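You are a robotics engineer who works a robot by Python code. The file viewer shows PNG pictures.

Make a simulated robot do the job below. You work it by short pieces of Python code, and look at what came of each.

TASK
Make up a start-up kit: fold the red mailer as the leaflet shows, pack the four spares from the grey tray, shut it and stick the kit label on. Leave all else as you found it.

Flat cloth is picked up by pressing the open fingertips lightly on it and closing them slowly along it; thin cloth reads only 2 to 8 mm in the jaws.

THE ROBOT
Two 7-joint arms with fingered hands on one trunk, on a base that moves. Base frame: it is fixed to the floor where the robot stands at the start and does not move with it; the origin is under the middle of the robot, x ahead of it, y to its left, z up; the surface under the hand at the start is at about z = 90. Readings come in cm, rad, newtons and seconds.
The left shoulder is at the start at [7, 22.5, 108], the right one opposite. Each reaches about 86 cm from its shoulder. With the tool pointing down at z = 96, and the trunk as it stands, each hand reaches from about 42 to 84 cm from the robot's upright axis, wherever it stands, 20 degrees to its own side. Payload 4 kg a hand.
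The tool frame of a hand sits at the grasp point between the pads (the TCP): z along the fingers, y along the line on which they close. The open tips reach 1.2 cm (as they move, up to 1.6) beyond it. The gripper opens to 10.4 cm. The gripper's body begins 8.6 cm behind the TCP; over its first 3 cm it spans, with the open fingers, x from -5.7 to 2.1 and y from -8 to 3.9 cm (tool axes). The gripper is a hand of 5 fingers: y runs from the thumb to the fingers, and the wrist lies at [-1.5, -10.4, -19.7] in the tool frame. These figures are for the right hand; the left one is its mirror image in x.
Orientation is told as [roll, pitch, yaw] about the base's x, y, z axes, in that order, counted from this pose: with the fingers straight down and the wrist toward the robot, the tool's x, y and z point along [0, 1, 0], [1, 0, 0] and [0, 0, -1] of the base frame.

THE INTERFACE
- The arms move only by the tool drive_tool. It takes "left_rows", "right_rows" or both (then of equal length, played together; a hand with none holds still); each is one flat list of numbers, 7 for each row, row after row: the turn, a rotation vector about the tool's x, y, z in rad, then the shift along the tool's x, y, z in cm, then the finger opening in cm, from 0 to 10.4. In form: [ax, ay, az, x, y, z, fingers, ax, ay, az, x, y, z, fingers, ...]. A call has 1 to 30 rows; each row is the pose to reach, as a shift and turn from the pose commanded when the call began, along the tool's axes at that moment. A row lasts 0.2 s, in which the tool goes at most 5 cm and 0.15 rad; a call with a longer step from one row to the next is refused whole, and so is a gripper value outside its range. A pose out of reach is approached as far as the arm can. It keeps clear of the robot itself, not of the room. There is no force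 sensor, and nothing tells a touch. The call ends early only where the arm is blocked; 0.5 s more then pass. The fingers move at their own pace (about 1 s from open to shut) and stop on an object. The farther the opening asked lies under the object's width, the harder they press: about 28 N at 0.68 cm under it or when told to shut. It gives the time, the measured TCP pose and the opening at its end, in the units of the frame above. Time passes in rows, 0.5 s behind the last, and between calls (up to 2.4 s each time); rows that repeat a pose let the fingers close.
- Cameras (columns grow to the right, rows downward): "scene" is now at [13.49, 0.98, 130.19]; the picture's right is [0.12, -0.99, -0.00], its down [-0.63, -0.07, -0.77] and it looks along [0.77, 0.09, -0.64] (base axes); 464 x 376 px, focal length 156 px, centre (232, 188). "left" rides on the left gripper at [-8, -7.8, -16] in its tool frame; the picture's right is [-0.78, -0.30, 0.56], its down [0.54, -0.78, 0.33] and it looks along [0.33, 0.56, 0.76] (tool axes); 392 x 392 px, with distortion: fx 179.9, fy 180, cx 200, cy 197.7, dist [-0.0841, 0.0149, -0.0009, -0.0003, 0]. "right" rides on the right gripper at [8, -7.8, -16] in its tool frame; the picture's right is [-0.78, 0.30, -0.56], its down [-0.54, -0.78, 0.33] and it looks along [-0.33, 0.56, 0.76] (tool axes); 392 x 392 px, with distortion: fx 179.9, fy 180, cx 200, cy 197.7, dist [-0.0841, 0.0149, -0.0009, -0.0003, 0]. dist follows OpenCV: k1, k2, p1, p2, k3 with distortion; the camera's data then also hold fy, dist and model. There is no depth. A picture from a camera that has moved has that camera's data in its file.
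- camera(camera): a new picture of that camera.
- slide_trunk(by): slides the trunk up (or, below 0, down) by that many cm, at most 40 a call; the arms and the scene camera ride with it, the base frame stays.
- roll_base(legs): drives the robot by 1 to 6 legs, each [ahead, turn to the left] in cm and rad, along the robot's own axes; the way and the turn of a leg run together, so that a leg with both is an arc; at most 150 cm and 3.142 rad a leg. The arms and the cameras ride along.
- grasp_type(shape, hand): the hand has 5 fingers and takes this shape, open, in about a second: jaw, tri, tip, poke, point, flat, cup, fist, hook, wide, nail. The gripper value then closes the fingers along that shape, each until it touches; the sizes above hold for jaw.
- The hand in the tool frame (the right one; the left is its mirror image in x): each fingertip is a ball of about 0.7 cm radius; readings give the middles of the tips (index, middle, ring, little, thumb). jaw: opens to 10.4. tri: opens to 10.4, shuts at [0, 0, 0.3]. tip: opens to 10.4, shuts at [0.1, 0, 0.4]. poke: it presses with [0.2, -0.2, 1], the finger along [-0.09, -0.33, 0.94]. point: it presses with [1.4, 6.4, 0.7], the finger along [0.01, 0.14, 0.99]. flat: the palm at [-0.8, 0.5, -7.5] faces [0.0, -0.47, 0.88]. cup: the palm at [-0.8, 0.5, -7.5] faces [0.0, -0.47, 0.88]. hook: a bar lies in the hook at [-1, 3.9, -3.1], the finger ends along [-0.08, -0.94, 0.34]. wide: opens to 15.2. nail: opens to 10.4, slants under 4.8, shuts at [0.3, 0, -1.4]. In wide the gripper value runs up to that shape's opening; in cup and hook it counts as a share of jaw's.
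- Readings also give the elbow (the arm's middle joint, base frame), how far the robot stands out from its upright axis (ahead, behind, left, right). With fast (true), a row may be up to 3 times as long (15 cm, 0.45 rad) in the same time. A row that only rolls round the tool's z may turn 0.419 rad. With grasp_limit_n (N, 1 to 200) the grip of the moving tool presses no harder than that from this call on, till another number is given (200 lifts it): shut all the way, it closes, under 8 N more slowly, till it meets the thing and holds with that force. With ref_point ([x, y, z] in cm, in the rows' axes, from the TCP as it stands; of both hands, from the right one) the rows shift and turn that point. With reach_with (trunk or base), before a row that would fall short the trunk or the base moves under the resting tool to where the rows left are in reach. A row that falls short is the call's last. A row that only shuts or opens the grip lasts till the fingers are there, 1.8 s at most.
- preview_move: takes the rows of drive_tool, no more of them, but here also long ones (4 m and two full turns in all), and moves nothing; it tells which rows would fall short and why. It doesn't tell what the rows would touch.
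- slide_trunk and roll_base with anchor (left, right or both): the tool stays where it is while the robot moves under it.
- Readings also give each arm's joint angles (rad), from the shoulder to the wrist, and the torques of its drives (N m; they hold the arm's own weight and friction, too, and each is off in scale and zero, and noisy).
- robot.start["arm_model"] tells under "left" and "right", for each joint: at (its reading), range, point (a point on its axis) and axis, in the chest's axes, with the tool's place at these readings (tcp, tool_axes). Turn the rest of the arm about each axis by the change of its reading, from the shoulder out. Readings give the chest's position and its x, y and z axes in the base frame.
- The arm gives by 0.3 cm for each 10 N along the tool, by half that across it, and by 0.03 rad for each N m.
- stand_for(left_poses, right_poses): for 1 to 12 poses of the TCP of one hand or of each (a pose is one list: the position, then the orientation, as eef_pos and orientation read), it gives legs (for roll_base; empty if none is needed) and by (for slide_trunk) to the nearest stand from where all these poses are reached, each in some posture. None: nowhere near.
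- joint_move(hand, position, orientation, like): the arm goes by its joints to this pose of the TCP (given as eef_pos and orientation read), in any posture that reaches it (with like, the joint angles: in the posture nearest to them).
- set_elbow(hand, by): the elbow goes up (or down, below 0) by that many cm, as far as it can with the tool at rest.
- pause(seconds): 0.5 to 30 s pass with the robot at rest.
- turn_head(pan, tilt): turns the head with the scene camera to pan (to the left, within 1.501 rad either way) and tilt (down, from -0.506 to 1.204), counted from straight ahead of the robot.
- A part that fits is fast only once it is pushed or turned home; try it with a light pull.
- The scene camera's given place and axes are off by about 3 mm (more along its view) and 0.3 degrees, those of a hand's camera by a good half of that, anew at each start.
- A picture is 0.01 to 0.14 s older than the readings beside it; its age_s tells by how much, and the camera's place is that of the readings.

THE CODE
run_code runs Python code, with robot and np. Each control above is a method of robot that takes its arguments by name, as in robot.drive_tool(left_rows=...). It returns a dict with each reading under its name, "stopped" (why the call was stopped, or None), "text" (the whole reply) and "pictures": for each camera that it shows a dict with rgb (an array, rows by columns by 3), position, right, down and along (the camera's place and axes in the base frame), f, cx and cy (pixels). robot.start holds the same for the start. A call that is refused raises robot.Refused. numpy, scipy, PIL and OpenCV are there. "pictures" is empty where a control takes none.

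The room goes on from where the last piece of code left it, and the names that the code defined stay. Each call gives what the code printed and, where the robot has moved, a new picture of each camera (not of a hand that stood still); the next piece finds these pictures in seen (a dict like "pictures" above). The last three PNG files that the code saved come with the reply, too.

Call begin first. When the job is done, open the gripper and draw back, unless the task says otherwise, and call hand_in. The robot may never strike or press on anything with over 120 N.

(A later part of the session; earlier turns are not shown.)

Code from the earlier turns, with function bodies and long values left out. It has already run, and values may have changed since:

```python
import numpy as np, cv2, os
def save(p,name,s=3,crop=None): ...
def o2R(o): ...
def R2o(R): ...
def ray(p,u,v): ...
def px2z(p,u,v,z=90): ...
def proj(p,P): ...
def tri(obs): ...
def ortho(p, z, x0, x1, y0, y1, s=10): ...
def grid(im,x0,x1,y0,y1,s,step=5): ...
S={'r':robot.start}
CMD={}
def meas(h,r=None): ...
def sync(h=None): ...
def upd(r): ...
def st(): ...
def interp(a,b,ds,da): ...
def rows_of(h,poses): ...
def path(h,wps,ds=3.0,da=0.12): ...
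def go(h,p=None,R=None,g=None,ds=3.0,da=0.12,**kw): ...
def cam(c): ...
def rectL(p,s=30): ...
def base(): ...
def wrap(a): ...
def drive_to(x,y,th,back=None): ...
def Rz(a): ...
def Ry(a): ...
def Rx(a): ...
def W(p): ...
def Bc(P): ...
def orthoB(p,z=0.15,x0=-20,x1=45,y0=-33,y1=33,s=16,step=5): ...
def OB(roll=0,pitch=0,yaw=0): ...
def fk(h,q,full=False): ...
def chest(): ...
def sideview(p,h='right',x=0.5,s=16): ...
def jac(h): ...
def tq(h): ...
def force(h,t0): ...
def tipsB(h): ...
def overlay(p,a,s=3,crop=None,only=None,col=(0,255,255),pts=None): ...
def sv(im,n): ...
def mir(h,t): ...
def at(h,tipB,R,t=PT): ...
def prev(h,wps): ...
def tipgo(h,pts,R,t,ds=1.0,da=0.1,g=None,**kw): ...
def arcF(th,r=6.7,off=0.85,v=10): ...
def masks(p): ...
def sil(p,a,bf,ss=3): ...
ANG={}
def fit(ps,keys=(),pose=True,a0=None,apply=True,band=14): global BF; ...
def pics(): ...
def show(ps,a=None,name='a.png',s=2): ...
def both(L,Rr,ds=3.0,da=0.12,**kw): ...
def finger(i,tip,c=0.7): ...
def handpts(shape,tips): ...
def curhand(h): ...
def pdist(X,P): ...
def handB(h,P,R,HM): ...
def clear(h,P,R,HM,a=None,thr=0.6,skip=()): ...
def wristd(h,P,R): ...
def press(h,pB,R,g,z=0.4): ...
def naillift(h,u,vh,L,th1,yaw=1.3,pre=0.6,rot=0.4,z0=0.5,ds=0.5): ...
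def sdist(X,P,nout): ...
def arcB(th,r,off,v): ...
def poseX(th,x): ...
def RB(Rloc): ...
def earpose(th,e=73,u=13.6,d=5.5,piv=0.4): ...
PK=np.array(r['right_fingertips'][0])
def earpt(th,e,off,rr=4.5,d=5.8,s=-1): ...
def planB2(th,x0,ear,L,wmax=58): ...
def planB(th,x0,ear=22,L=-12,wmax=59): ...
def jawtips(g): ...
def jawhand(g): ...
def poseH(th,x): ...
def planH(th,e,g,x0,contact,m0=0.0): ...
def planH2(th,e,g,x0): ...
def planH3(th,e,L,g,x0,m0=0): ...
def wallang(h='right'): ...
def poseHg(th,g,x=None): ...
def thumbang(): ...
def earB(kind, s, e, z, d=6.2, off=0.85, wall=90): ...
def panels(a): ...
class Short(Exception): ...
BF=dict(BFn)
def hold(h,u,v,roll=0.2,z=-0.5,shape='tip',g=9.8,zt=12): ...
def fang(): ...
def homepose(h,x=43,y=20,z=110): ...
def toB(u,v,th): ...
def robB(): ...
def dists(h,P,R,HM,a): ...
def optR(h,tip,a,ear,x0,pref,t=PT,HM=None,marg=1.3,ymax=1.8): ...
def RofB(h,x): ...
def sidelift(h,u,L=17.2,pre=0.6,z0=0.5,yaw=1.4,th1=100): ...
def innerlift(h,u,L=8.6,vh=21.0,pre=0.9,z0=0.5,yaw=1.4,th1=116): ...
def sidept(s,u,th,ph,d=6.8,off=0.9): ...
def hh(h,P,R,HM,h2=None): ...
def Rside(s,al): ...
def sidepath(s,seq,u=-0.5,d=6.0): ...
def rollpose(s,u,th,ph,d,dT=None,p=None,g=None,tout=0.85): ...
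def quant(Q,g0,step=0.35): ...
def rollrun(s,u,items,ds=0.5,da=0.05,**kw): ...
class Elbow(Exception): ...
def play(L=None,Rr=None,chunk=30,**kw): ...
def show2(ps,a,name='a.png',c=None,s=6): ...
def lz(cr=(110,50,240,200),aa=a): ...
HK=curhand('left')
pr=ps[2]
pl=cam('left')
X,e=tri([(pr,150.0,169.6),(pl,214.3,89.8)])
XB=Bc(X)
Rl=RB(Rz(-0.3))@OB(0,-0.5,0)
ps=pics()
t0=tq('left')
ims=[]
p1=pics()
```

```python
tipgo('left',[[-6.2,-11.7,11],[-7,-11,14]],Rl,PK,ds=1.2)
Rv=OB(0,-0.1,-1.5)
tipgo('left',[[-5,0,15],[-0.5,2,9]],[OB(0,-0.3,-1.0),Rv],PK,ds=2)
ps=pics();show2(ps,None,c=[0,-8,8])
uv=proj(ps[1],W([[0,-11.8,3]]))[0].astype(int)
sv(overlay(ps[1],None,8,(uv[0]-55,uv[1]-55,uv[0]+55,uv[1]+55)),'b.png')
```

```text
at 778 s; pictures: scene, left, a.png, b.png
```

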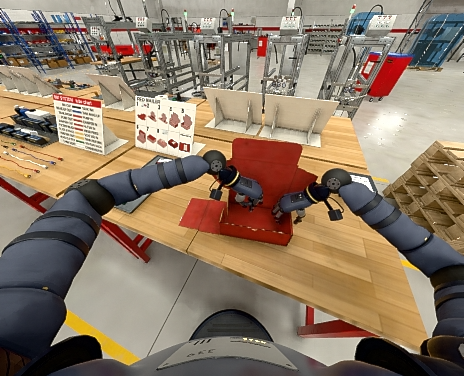

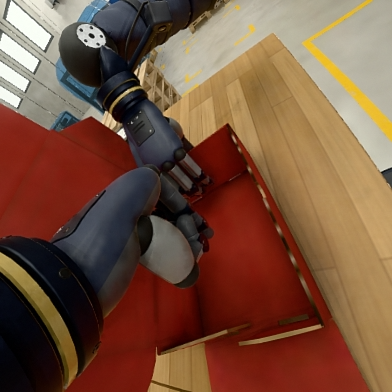

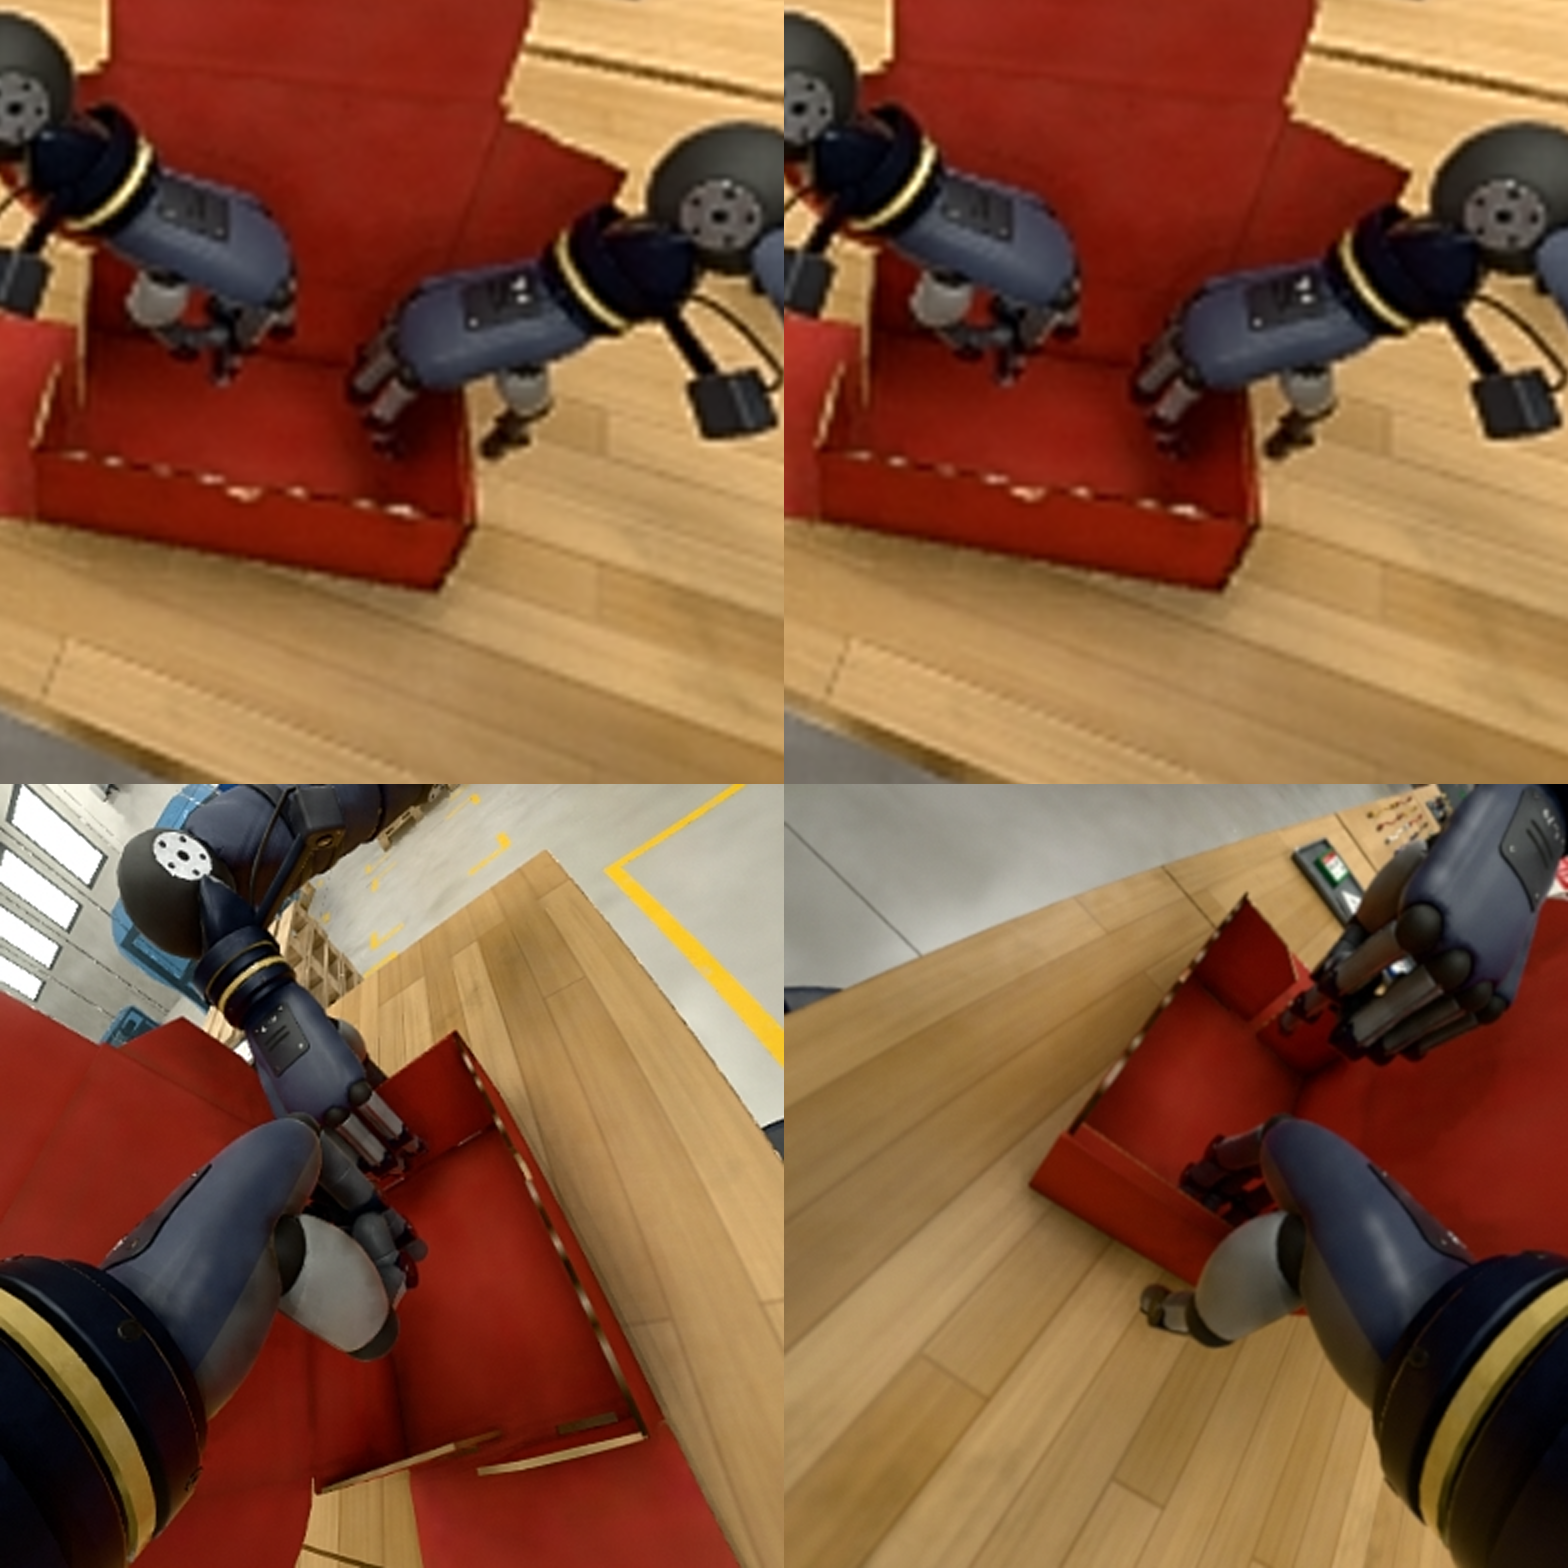

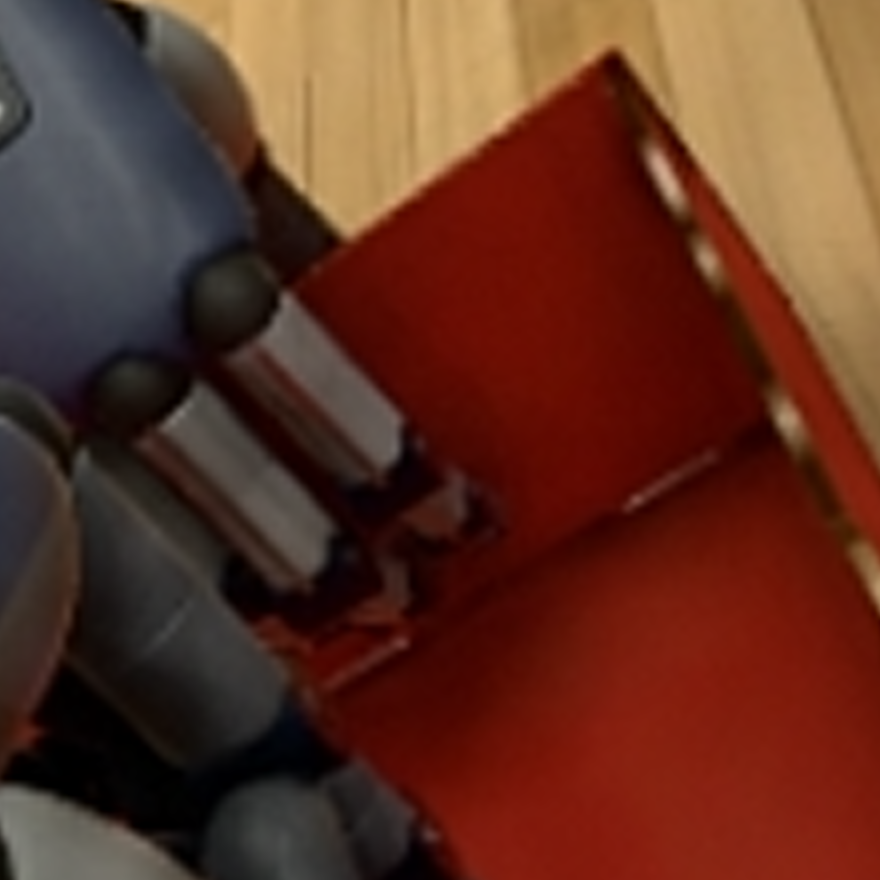

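```python
P,Rq=CMD['right'][:2]
go('right',P+Rz(BF['a'])@np.array([0,-0.1,0]),g=2.0,grasp_limit_n=30);play(None,[[CMD['right'][0],CMD['right'][1],0.0]]*4,grasp_limit_n=200)
print('w',S['r']['right_width'],np.round(tipsB('right'),2).tolist())
CAMT=np.array([8,-7.8,-16.]);CAX=np.array([[-0.78,0.30,-0.56],[-0.54,-0.78,0.33],[-0.33,0.56,0.76]])
def campose(h,cB,R): return W(cB)-R@mir(h,CAMT)
def campx(h,P,R,XB):
    c=P+R@mir(h,CAMT);d=R.T@(W(XB)-c)
    if h=='left': A=np.array([[-0.78,-0.30,0.56],[0.54,-0.78,0.33],[0.33,0.56,0.76]])
    else: A=CAX
    q=A@d;return np.round([200+180*q[0]/q[2],198+180*q[1]/q[2],np.linalg.norm(d)],1)
for cB in ([-16,-11.5,14],[-15,-11.5,16]):
 for yw in (0.3,0,-0.3):
  for pt in (-0.7,-0.9):
    Rl=RB(Rz(yw))@OB(0,pt,0);P=campose('left',cB,Rl)
    print(cB,yw,pt,np.round(Bc(P),1),campx('left',P,Rl,[-7.5,-11.8,8.7]),wristd('left',P,Rl),clear('left',P,Rl,HK,thr=1.5),hh('left',P,Rl,HK))
```

```text
w 1.05 [[-0.21, -10.99, 3.76], [1.06, -10.88, 3.81], [2.69, -10.88, 4.0], [4.31, -10.75, 5.24], [0.11, -12.72, 4.17]]
[-16, -11.5, 14] 0.3 -0.7 [-2.8  1.   6.8] [354.3 184.   10. ] 40.3 F/thP:-0.9 F/thM:-0.8 F/litD:1.1 F/ringD:1.1 F/litM:1.2 other idxP/palm:6.3
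[-16, -11.5, 14] 0.3 -0.9 [-1.8  1.3 10.2] [392.3 224.2  10. ] 40.7 F/thP:1.1 F/thM:1.4 other thD/palm:6.0
[-16, -11.5, 14] 0 -0.7 [ 0.3 -3.5  6.8] [294.2 209.7  10. ] 40.6 F/thP:0.7 F/thM:1.2 other idxP/palm:1.7
[-16, -11.5, 14] 0 -0.9 [ 1.4 -3.5 10.2] [321.5 247.8  10. ] 41.0  other thD/palm:1.4
[-16, -11.5, 14] -0.3 -0.7 [ 1.9 -8.7  6.8] [250.3 237.1  10. ] 42.0 EBr/idxD:1.4 EBr/idxM:1.4 other idxP/palm:-1.9
[-16, -11.5, 14] -0.3 -0.9 [ 3.  -9.  10.2] [271.2 274.3  10. ] 42.3  other idxM/palm:-1.8
[-15, -11.5, 16] 0.3 -0.7 [-1.8  1.   8.8] [383.5 233.7  10.5] 40.0 F/thP:1 F/thM:1.3 other thD/palm:5.6
[-15, -11.5, 16] 0.3 -0.9 [-0.8  1.3 12.2] [436.  286.7  10.5] 40.3  other thD/palm:6.0
[-15, -11.5, 16] 0 -0.7 [ 1.3 -3.5  8.8] [323.4 250.9  10.5] 40.4  other thD/palm:1.3
[-15, -11.5, 16] 0 -0.9 [ 2.4 -3.5 12.2] [359.  300.1  10.5] 40.7  other thM/palm:1.8
[-15, -11.5, 16] -0.3 -0.7 [ 2.9 -8.7  8.8] [280.5 274.2  10.5] 41.8  other idxM/palm:-1.9
[-15, -11.5, 16] -0.3 -0.9 [ 4.  -9.  12.2] [306.7 322.8  10.5] 42.0  other thM/palm:-1.6
at 781 s; pictures: scene, right
```

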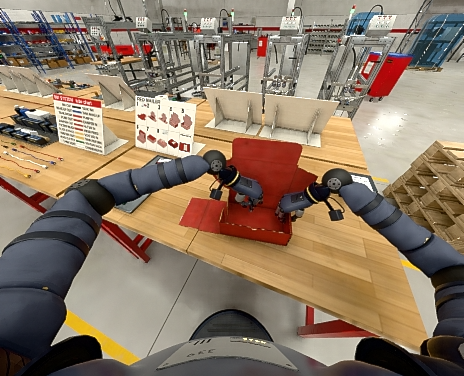

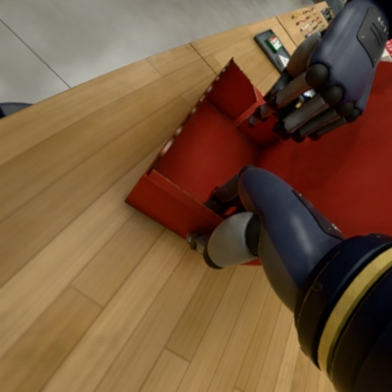

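```python
Rl=RB(Rz(0.1))@OB(0,-0.8,0);P=campose('left',[-17,-11,14.8],Rl)
print(np.round(Bc(P),1),campx('left',P,Rl,[-7.5,-11.8,8.7]),clear('left',P,Rl,HK,thr=1.5),hh('left',P,Rl,HK))
go('left',W([-1,2,15]),ds=2)
go('left',W([-2,0,15]),RB(Rz(0.0))@OB(0,-0.5,0),chunk=7);print(S['r']['left_elbow'])
go('left',P+[0,0,4],Rl,da=0.06,chunk=3);print(S['r']['left_elbow'])
go('left',P,ds=1,chunk=2);print(S['r']['left_elbow'])
pl=cam('left');uv=proj(pl,W([[-7.5,-11.8,8.7]]))[0].astype(int);print(uv)
sv(overlay(pl,None,12,(uv[0]-40,uv[1]-45,uv[0]+40,uv[1]+35)),'a.png')
```

```text
[-1.  -1.4  9.2] [337.6 218.   11.3] F/thP:1 F/thM:1.3 other thD/palm:3.7
[45.69, 50.75, 111.32]
[45.39, 47.59, 108.69]
[42.28, 48.1, 104.58]
[339 215]
at 789 s; pictures: scene, right, left, a.png
```

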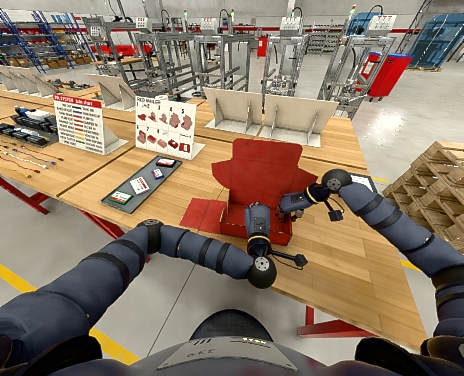

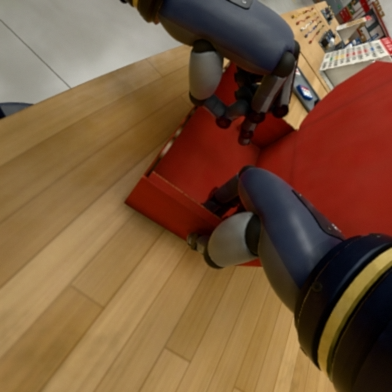

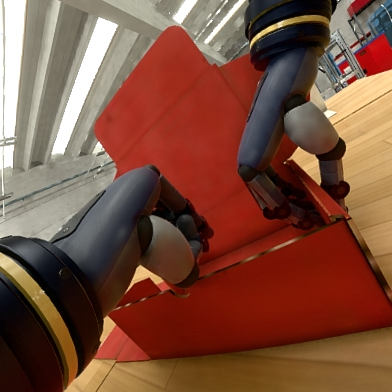

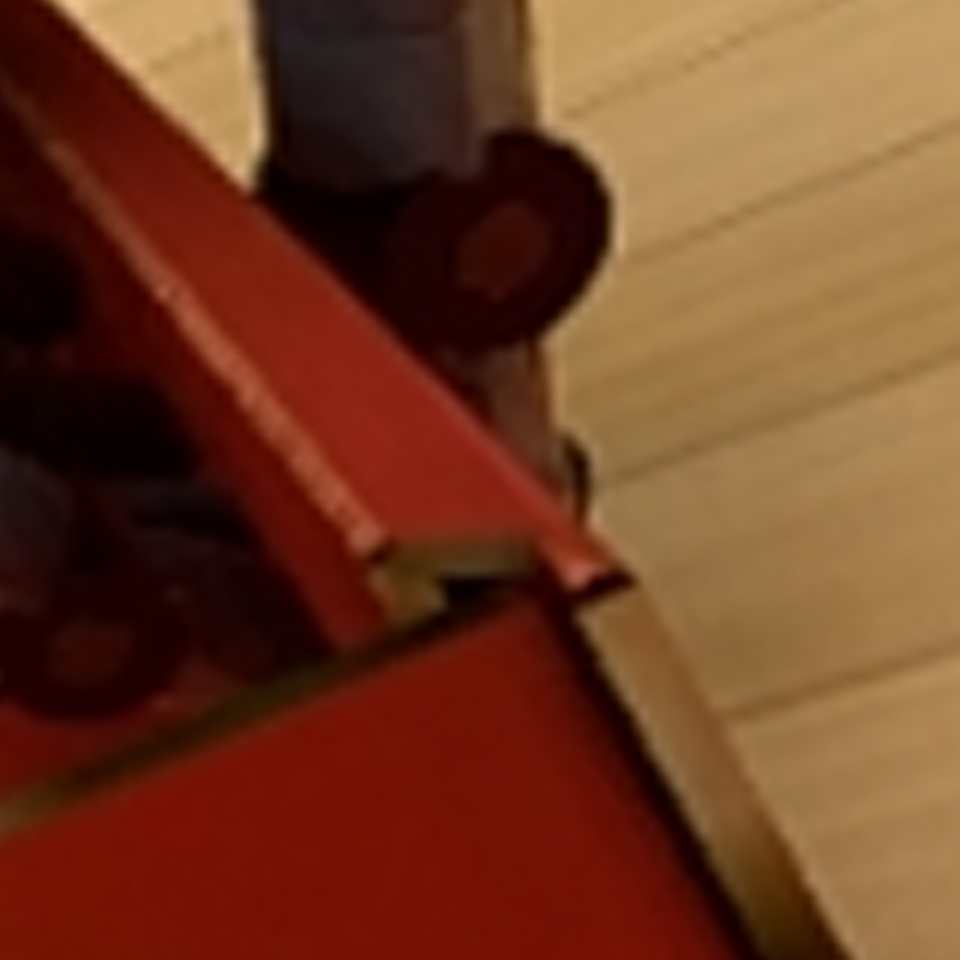

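```python
P0,Rp=CMD['right'][:2];yv=Rp[:,1]
def zoom(p,XB,w=30,s=9):
    uv=proj(p,W([XB]))[0].astype(int);im=cv2.copyMakeBorder(p['rgb'],60,60,60,60,cv2.BORDER_CONSTANT)
    return cv2.resize(im[uv[1]+60-w:uv[1]+60+w,uv[0]+60-w:uv[0]+60+w],None,fx=s,fy=s,interpolation=cv2.INTER_CUBIC)
ims=[zoom(pl,[-7.5,-11.8,8.7])]
for g in (1.0,1.6,2.3,3.2,4.5):
    go('right',P0+yv*max(0,(g-0.7))/2,g=g);go('right')
    T=tipsB('right');print(g,'w',S['r']['right_width'],np.round(T[[0,1,4]],2).tolist(),round(T[:2,1].mean()-T[4,1],2))
    ims.append(zoom(cam('left'),[-7.5,-11.8,8.7]))
sv(np.vstack([np.hstack(ims[:3]),np.hstack(ims[3:])]),'a.png')
```

```text
1.0 w 1.21 [[-0.14, -10.94, 3.95], [1.07, -10.91, 4.0], [0.22, -13.13, 4.25]] 2.2
1.6 w 1.54 [[-0.0, -10.33, 3.77], [1.19, -10.32, 3.9], [0.33, -13.06, 4.2]] 2.73
2.3 w 2.31 [[-0.05, -9.58, 3.73], [1.21, -9.54, 3.94], [0.36, -12.96, 4.37]] 3.4
3.2 w 3.35 [[-0.4, -8.44, 3.63], [1.21, -8.47, 3.74], [0.09, -13.19, 4.17]] 4.74
4.5 w 4.58 [[-0.46, -7.24, 3.46], [1.24, -7.05, 3.51], [0.13, -13.13, 4.16]] 5.98
at 794 s; pictures: scene, right, a.png
```

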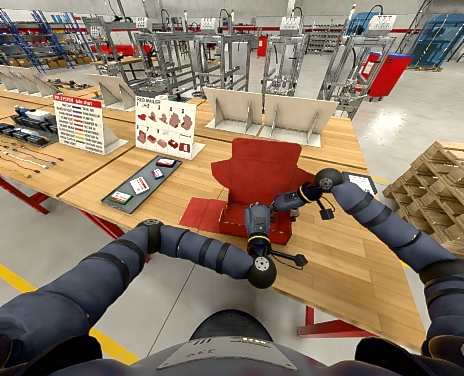

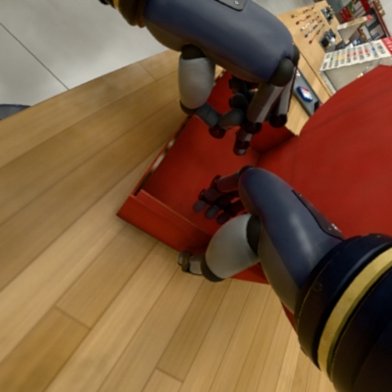

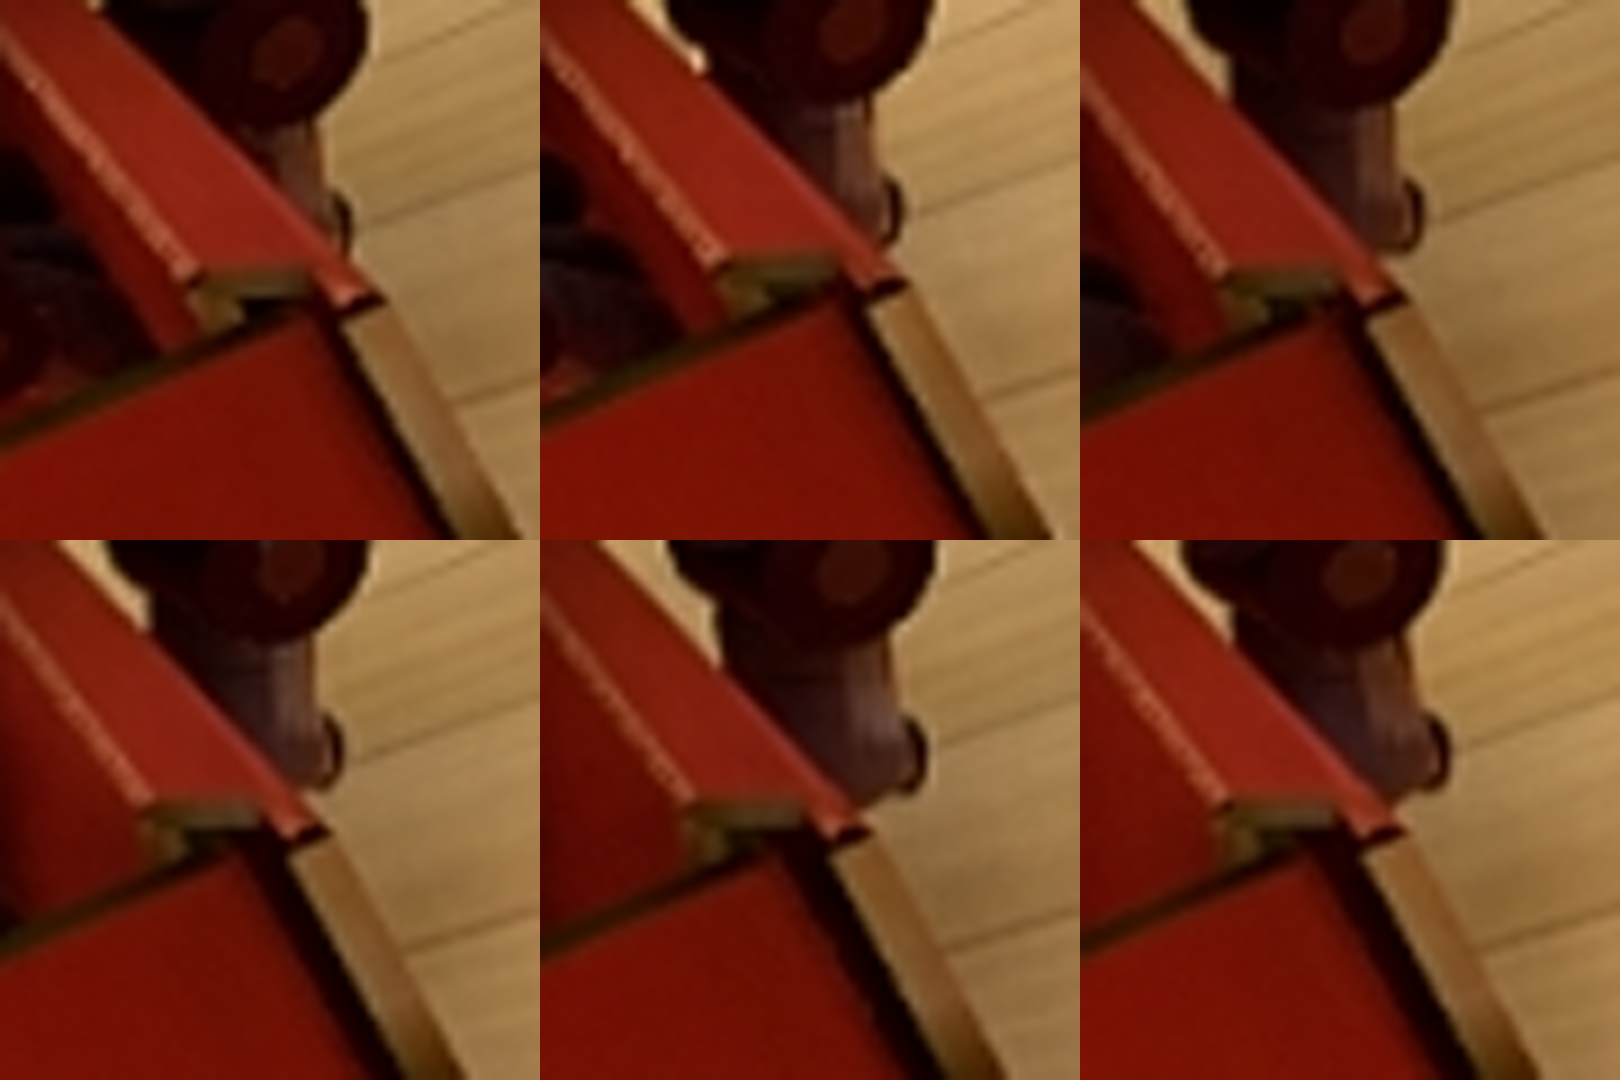

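```python
for g in (3.2,2.2,1.4):
    go('right',P0+yv*max(0,(g-0.7))/2,g=g)
play(None,[[P0,Rp,0.0]]*3);play(None,[[P0,Rp,0.6]]*3)
T=tipsB('right');print('w',S['r']['right_width'],np.round(T[[0,1,4]],2).tolist(),round(T[:2,1].mean()-T[4,1],2))
pl=cam('left');pr=cam('right')
def crop(p,x,y,w=30,s=12):
    im=cv2.resize(p['rgb'][y-w:y+w,x-w:x+w],None,fx=s,fy=s,interpolation=cv2.INTER_CUBIC).copy()
    for k in range(0,2*w,10):
        cv2.putText(im,str(x-w+k),(k*s+s//2,12),0,0.4,(0,255,255),1);cv2.putText(im,str(y-w+k),(0,k*s+s//2+10),0,0.4,(0,255,255),1)
        for j in range(0,2*w,10): cv2.circle(im,(k*s+s//2,j*s+s//2),1,(0,255,255),-1)
    return im
sv(np.hstack([crop(pl,340,215),crop(pr,150,180)]),'a.png')
```

```text
w 0.98 [[-0.56, -11.15, 3.89], [1.12, -11.13, 3.93], [-0.08, -13.0, 4.27]] 1.86
at 799 s; pictures: scene, right, a.png
```

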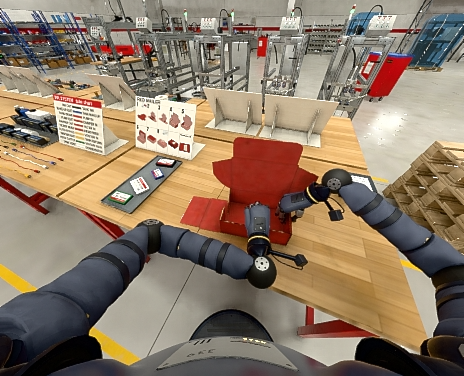

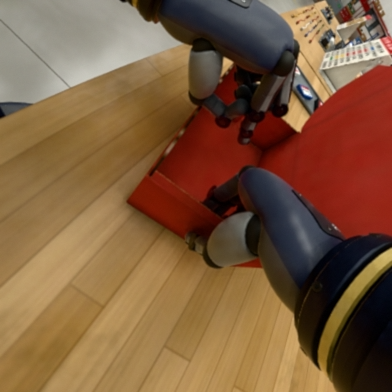

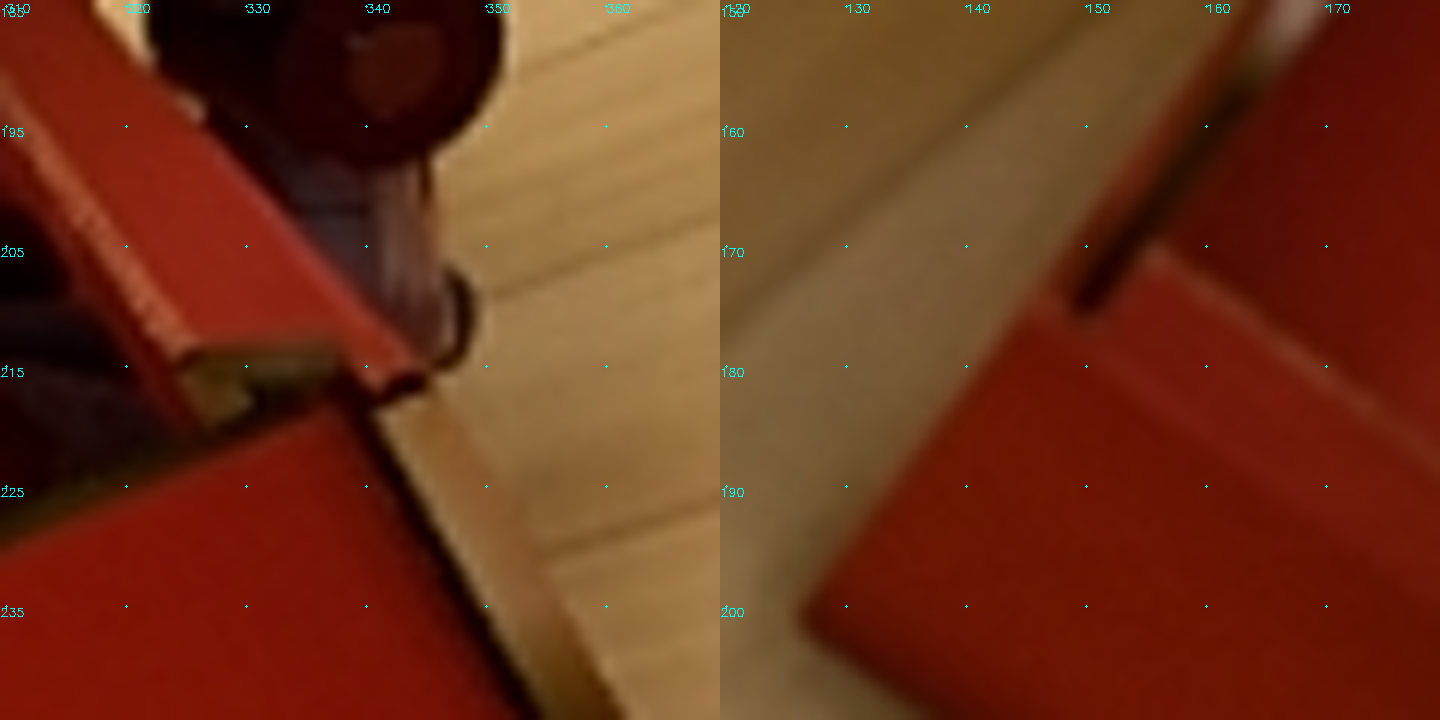

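```python
X,e=tri([(pr,155.7,169.8),(pl,324.5,213.5)]);XB=Bc(X);print(np.round(XB,2),e)
X2,e=tri([(pr,145.8,174.8),(pl,344.0,215.0)]);print(np.round(Bc(X2),2),e)
go('left',CMD['left'][0]+[0,0,5],ds=2)
Rl=RB(Rz(-0.3))@OB(0,-0.5,0)
tipgo('left',[[-7,-4,15]],Rl,PK,ds=2)
vv=XB[1]-0.1
tipgo('left',[[-5.8,vv,13],[-5.8,vv,10.6]],Rl,PK,ds=1.5)
print(np.round(tipsB('left')[0],2),S['r']['left_elbow'],hh('left',*meas('left'),HK))
t0=tq('left');ims=[crop(cam('right'),170,185,s=10)]
for z in (9.3,8.5,7.7,7.1,6.5):
    tipgo('left',[[-5.8,vv,z]],Rl,PK,ds=0.4)
    T=tipsB('left')[0];F=force('left',t0)
    print(z,np.round(T,2),np.round(F,1),'w',S['r']['right_width'],np.round(tipsB('right')[[0,4]],2).tolist(),S['r']['left_fingertips'][0])
    ims.append(crop(cam('right'),170,185,s=10))
    if F[2]>52 or abs(T[1]-vv)>0.5: break
while len(ims)<6: ims.append(ims[-1])
sv(np.vstack([np.hstack(ims[:3]),np.hstack(ims[3:6])]),'a.png')
```

```text
[ -7.26 -11.27   9.07] [0.019456804845326588, 0.01945680484533277]
[ -7.65 -11.96   8.78] [0.006809574692519794, 0.006809574692519901]
LOW ELBOW left [40.64, 47.16, 102.01]
LOW ELBOW left [40.81, 49.52, 102.94]
[ -6.28 -11.34  10.65] [43.14, 44.58, 105.16] other midP/palm:1.6
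9.3 [ -6.21 -11.3    9.53] [ 1.6 -2.2  1.3] w 0.69 [[-0.54, -11.32, 3.87], [-0.1, -13.24, 4.17]] [-0.25, -0.26, 0.14]
left err [-0.41 -0.01  0.62] 0.009
8.5 [ -6.2  -11.48   9.3 ] [-3.9  0.3 12.9] w 0.79 [[-0.55, -11.33, 3.85], [-0.11, -13.24, 4.29]] [-0.25, 0.13, 0.26]
left err [-0.66  0.04  1.37] 0.022
7.7 [ -6.17 -11.47   9.27] [-5.5  1.1 27. ] w 0.79 [[-0.54, -11.3, 3.89], [-0.02, -13.17, 4.39]] [-0.2, 0.38, 0.38]
left err [-0.71 -0.09  1.86] 0.03
7.1 [ -6.22 -11.6    9.16] [-6.   1.9 31.7] w 0.69 [[-0.68, -11.28, 3.84], [-0.14, -13.25, 4.22]] [-0.2, 0.38, 0.38]
left err [-0.54  0.    2.35] 0.043
6.5 [ -6.14 -11.38   9.01] [-1.6  2.2 40.8] w 0.57 [[-0.71, -11.28, 3.88], [-0.17, -13.25, 4.26]] [-0.1, 0.24, 0.36]
at 809 s; pictures: scene, right, left, a.png
```

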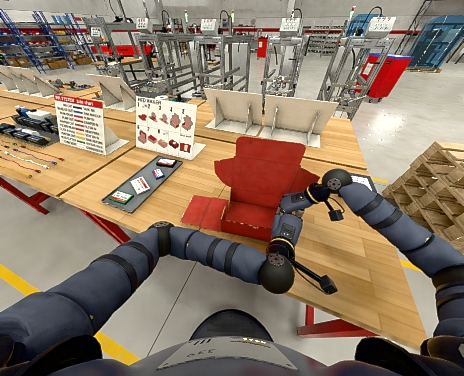

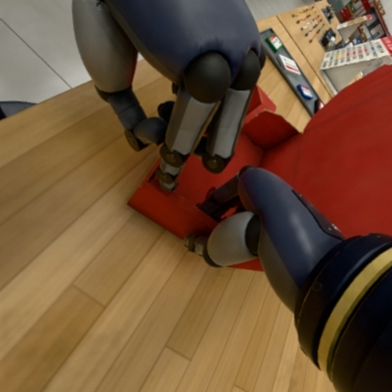

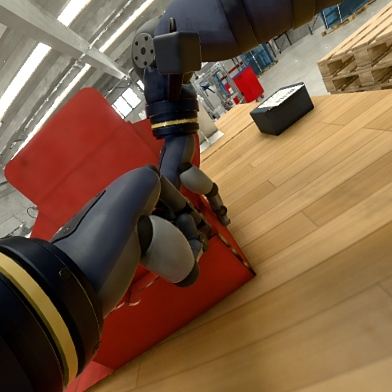

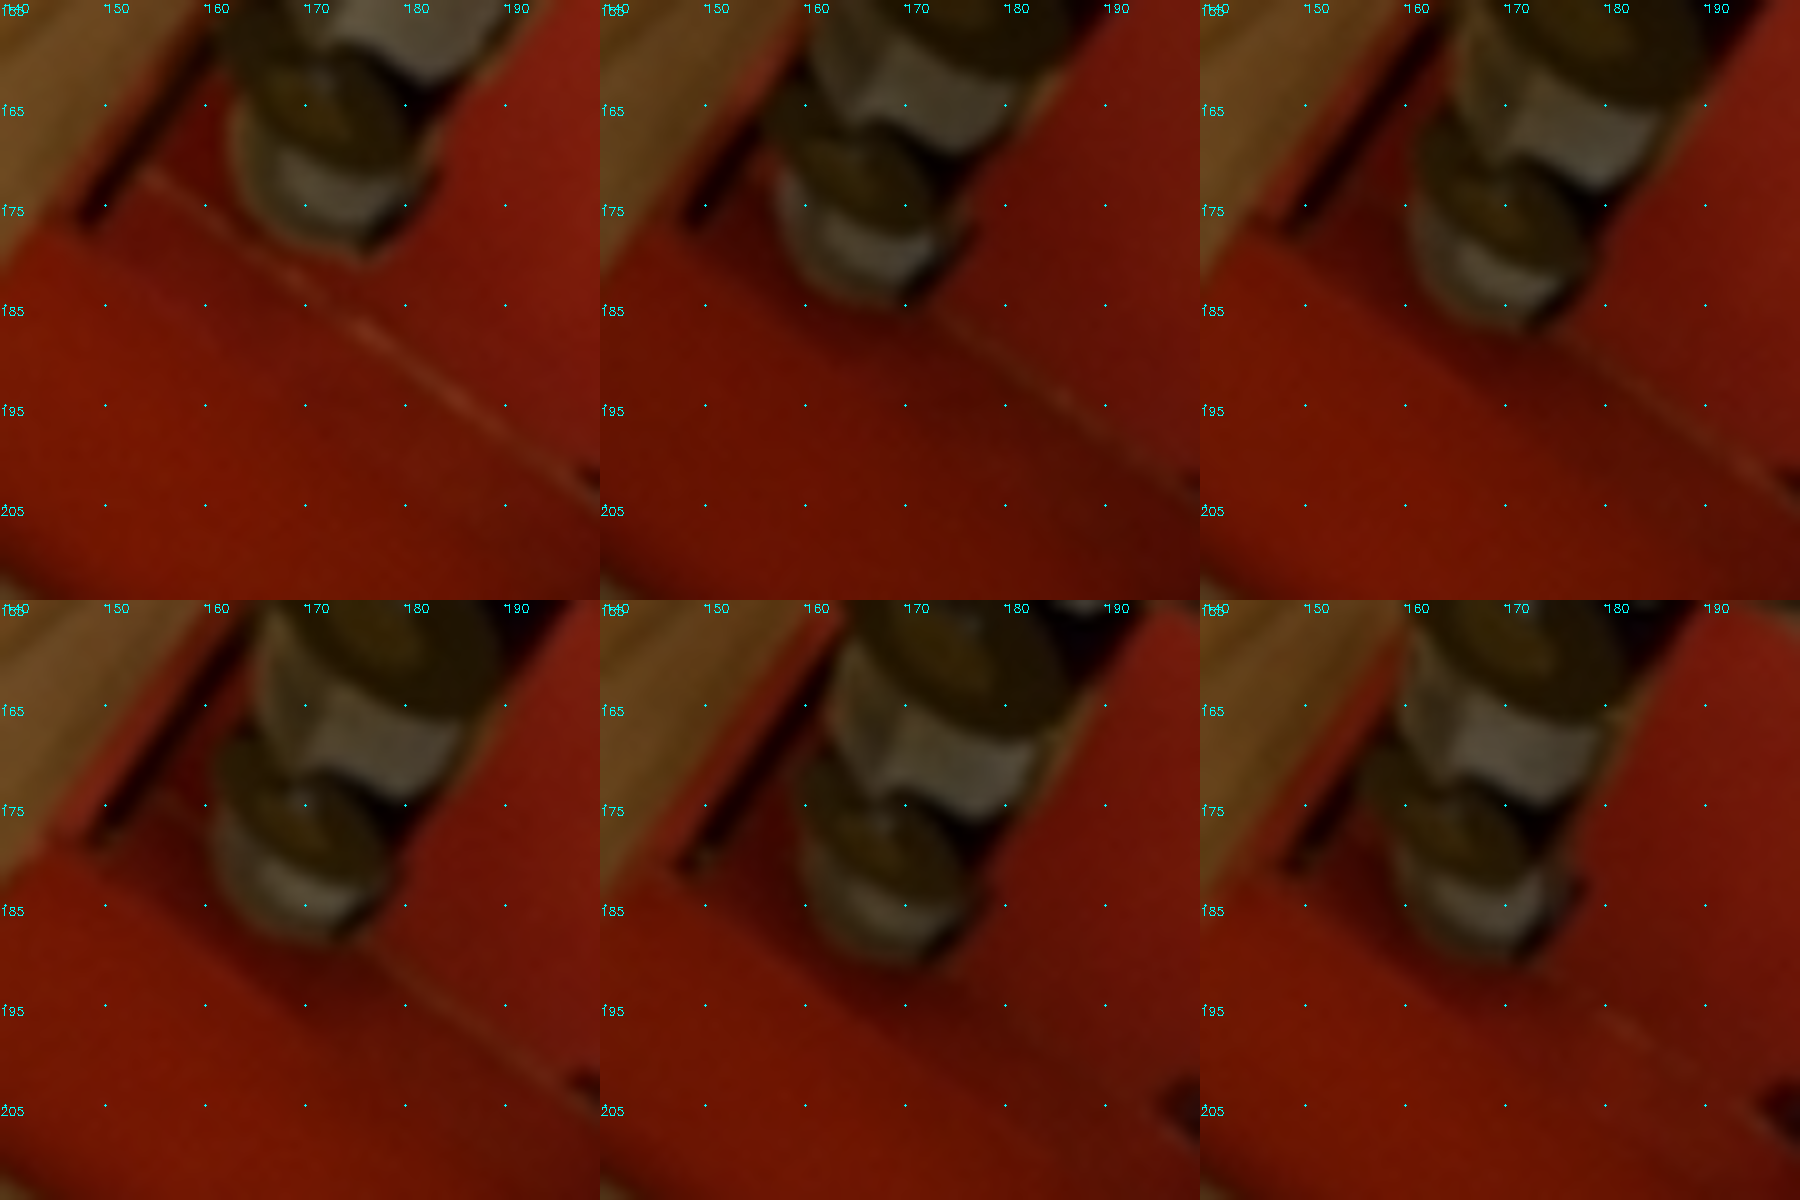

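```python
go('right',g=1.6);go('right',g=3);go('right',g=6)
print(np.round(tipsB('left')[0],2))
pA=pics()
tipgo('left',[[-5.8,vv,11],[-7,-10.5,14]],Rl,PK,ds=0.8)
tipgo('left',[[-5,0,15],[-0.8,2.5,9]],[OB(0,-0.3,-1.0),Rv],PK,ds=2)
ps=pics();show2(ps,None,c=[0,-8,8])
sv(zoom(ps[1],[0,-11.8,3],55,8),'b.png')
```

```text
[ -6.25 -11.32   8.89]
at 820 s; pictures: scene, right, left, a.png, b.png
```

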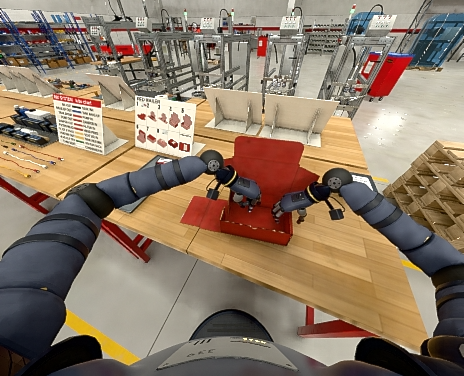

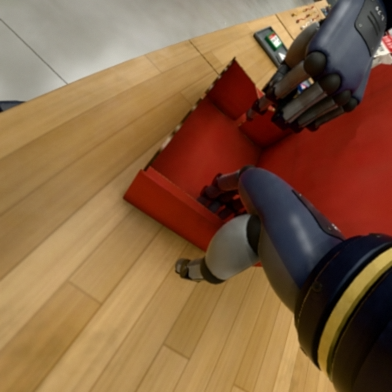

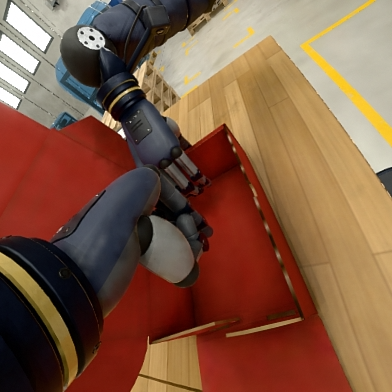

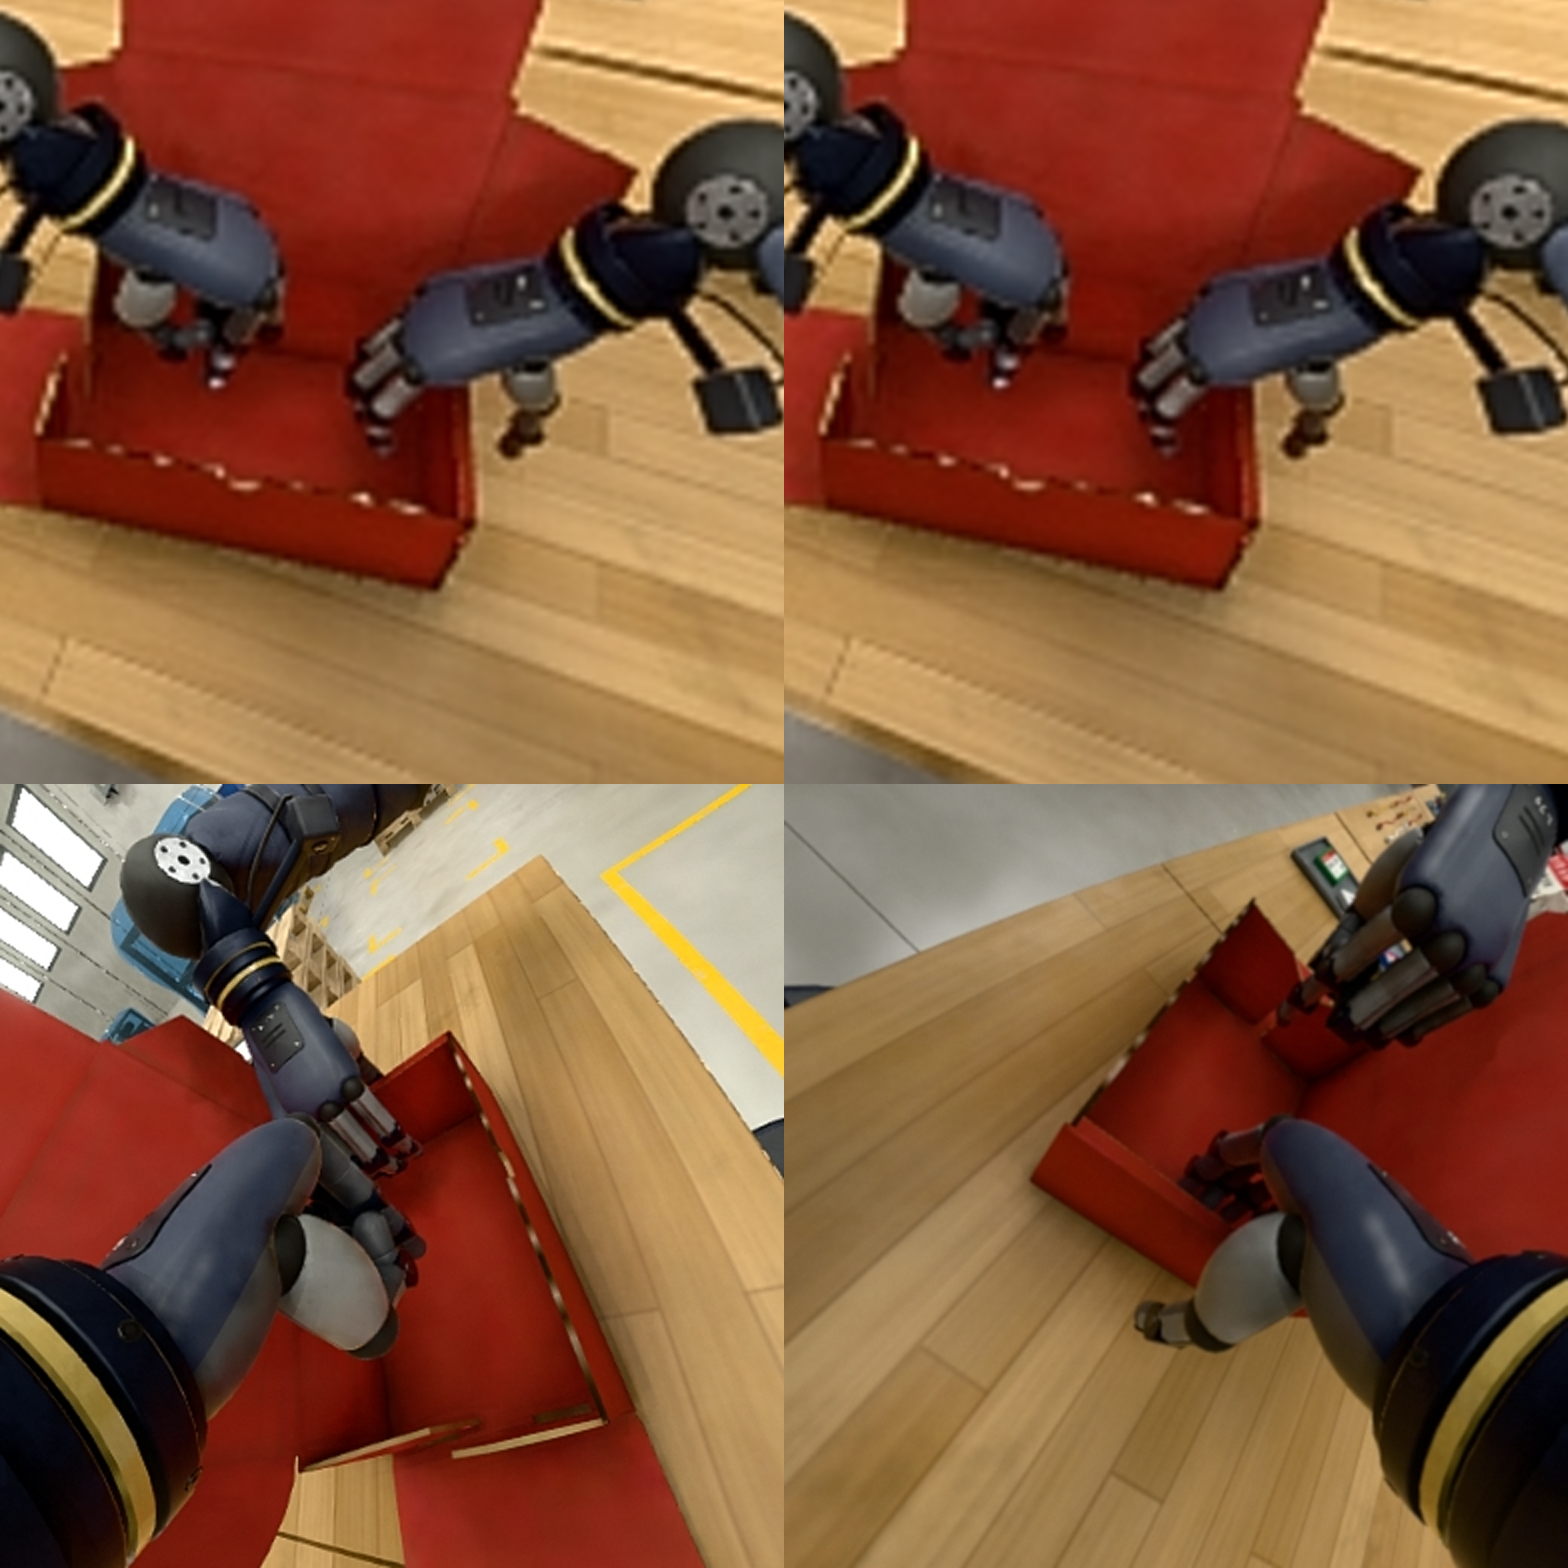

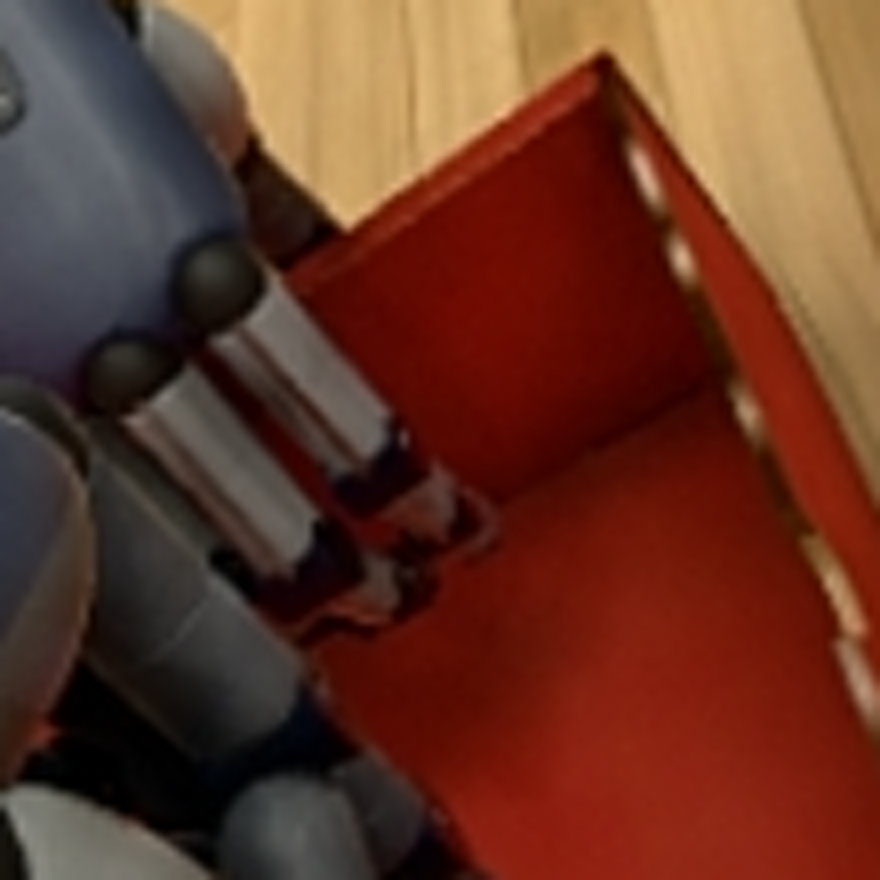

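```python
ANG.update({'Sr':90,'Ir':180,'EFr':90,'EBr':90})
both([(CMD['left'][0]+[-1,0,6],None),(W([-5,24,18]),OB(0,-0.15,-1.3))],[(CMD['right'][0]+[0,0,11],None),(W([-5,-22,18]),OB(0,-0.1,1.3))],ds=2)
upd(robot.grasp_type(shape='tip',hand='right'));upd(robot.grasp_type(shape='nail',hand='left'));sync()
both([(None,None,4.5)],[(None,None,5.5)])
upd(robot.roll_base(legs=[[0,-0.36]],anchor='both'));sync()
ps=pics();fit(ps,keys=('B','L'));print(robB());show2(ps,ANG,s=5);st()
```

```text
fit [61.45 18.75 90.  ] -0.054 {'F': 91, 'EBr': 90, 'B': 88, 'L': 0, 'EFr': 90, 'EFl': 93, 'EBl': 96, 'Ir': 180, 'Sr': 90} cost 1516
[-49.1   -0.8   -0.15]
left [55.93, 42.89, 108.18] [0.0, -0.153, -1.316] w 4.53 nail q [1.115, 1.71, -1.091, 2.169, 2.187, -0.948, -0.82] el [28.55, 73.88, 126.17]
right [54.71, -2.93, 108.13] [0.002, -0.098, 1.289] w 5.29 tip q [0.941, 0.798, -0.637, 1.908, 1.709, -1.494, -0.571] el [29.65, -29.08, 111.63]
t 831.8 base [12.38, 20.6, -0.207] chest [12.36, 20.82, 124.32]
at 832 s; pictures: scene, right, left, a.png
```

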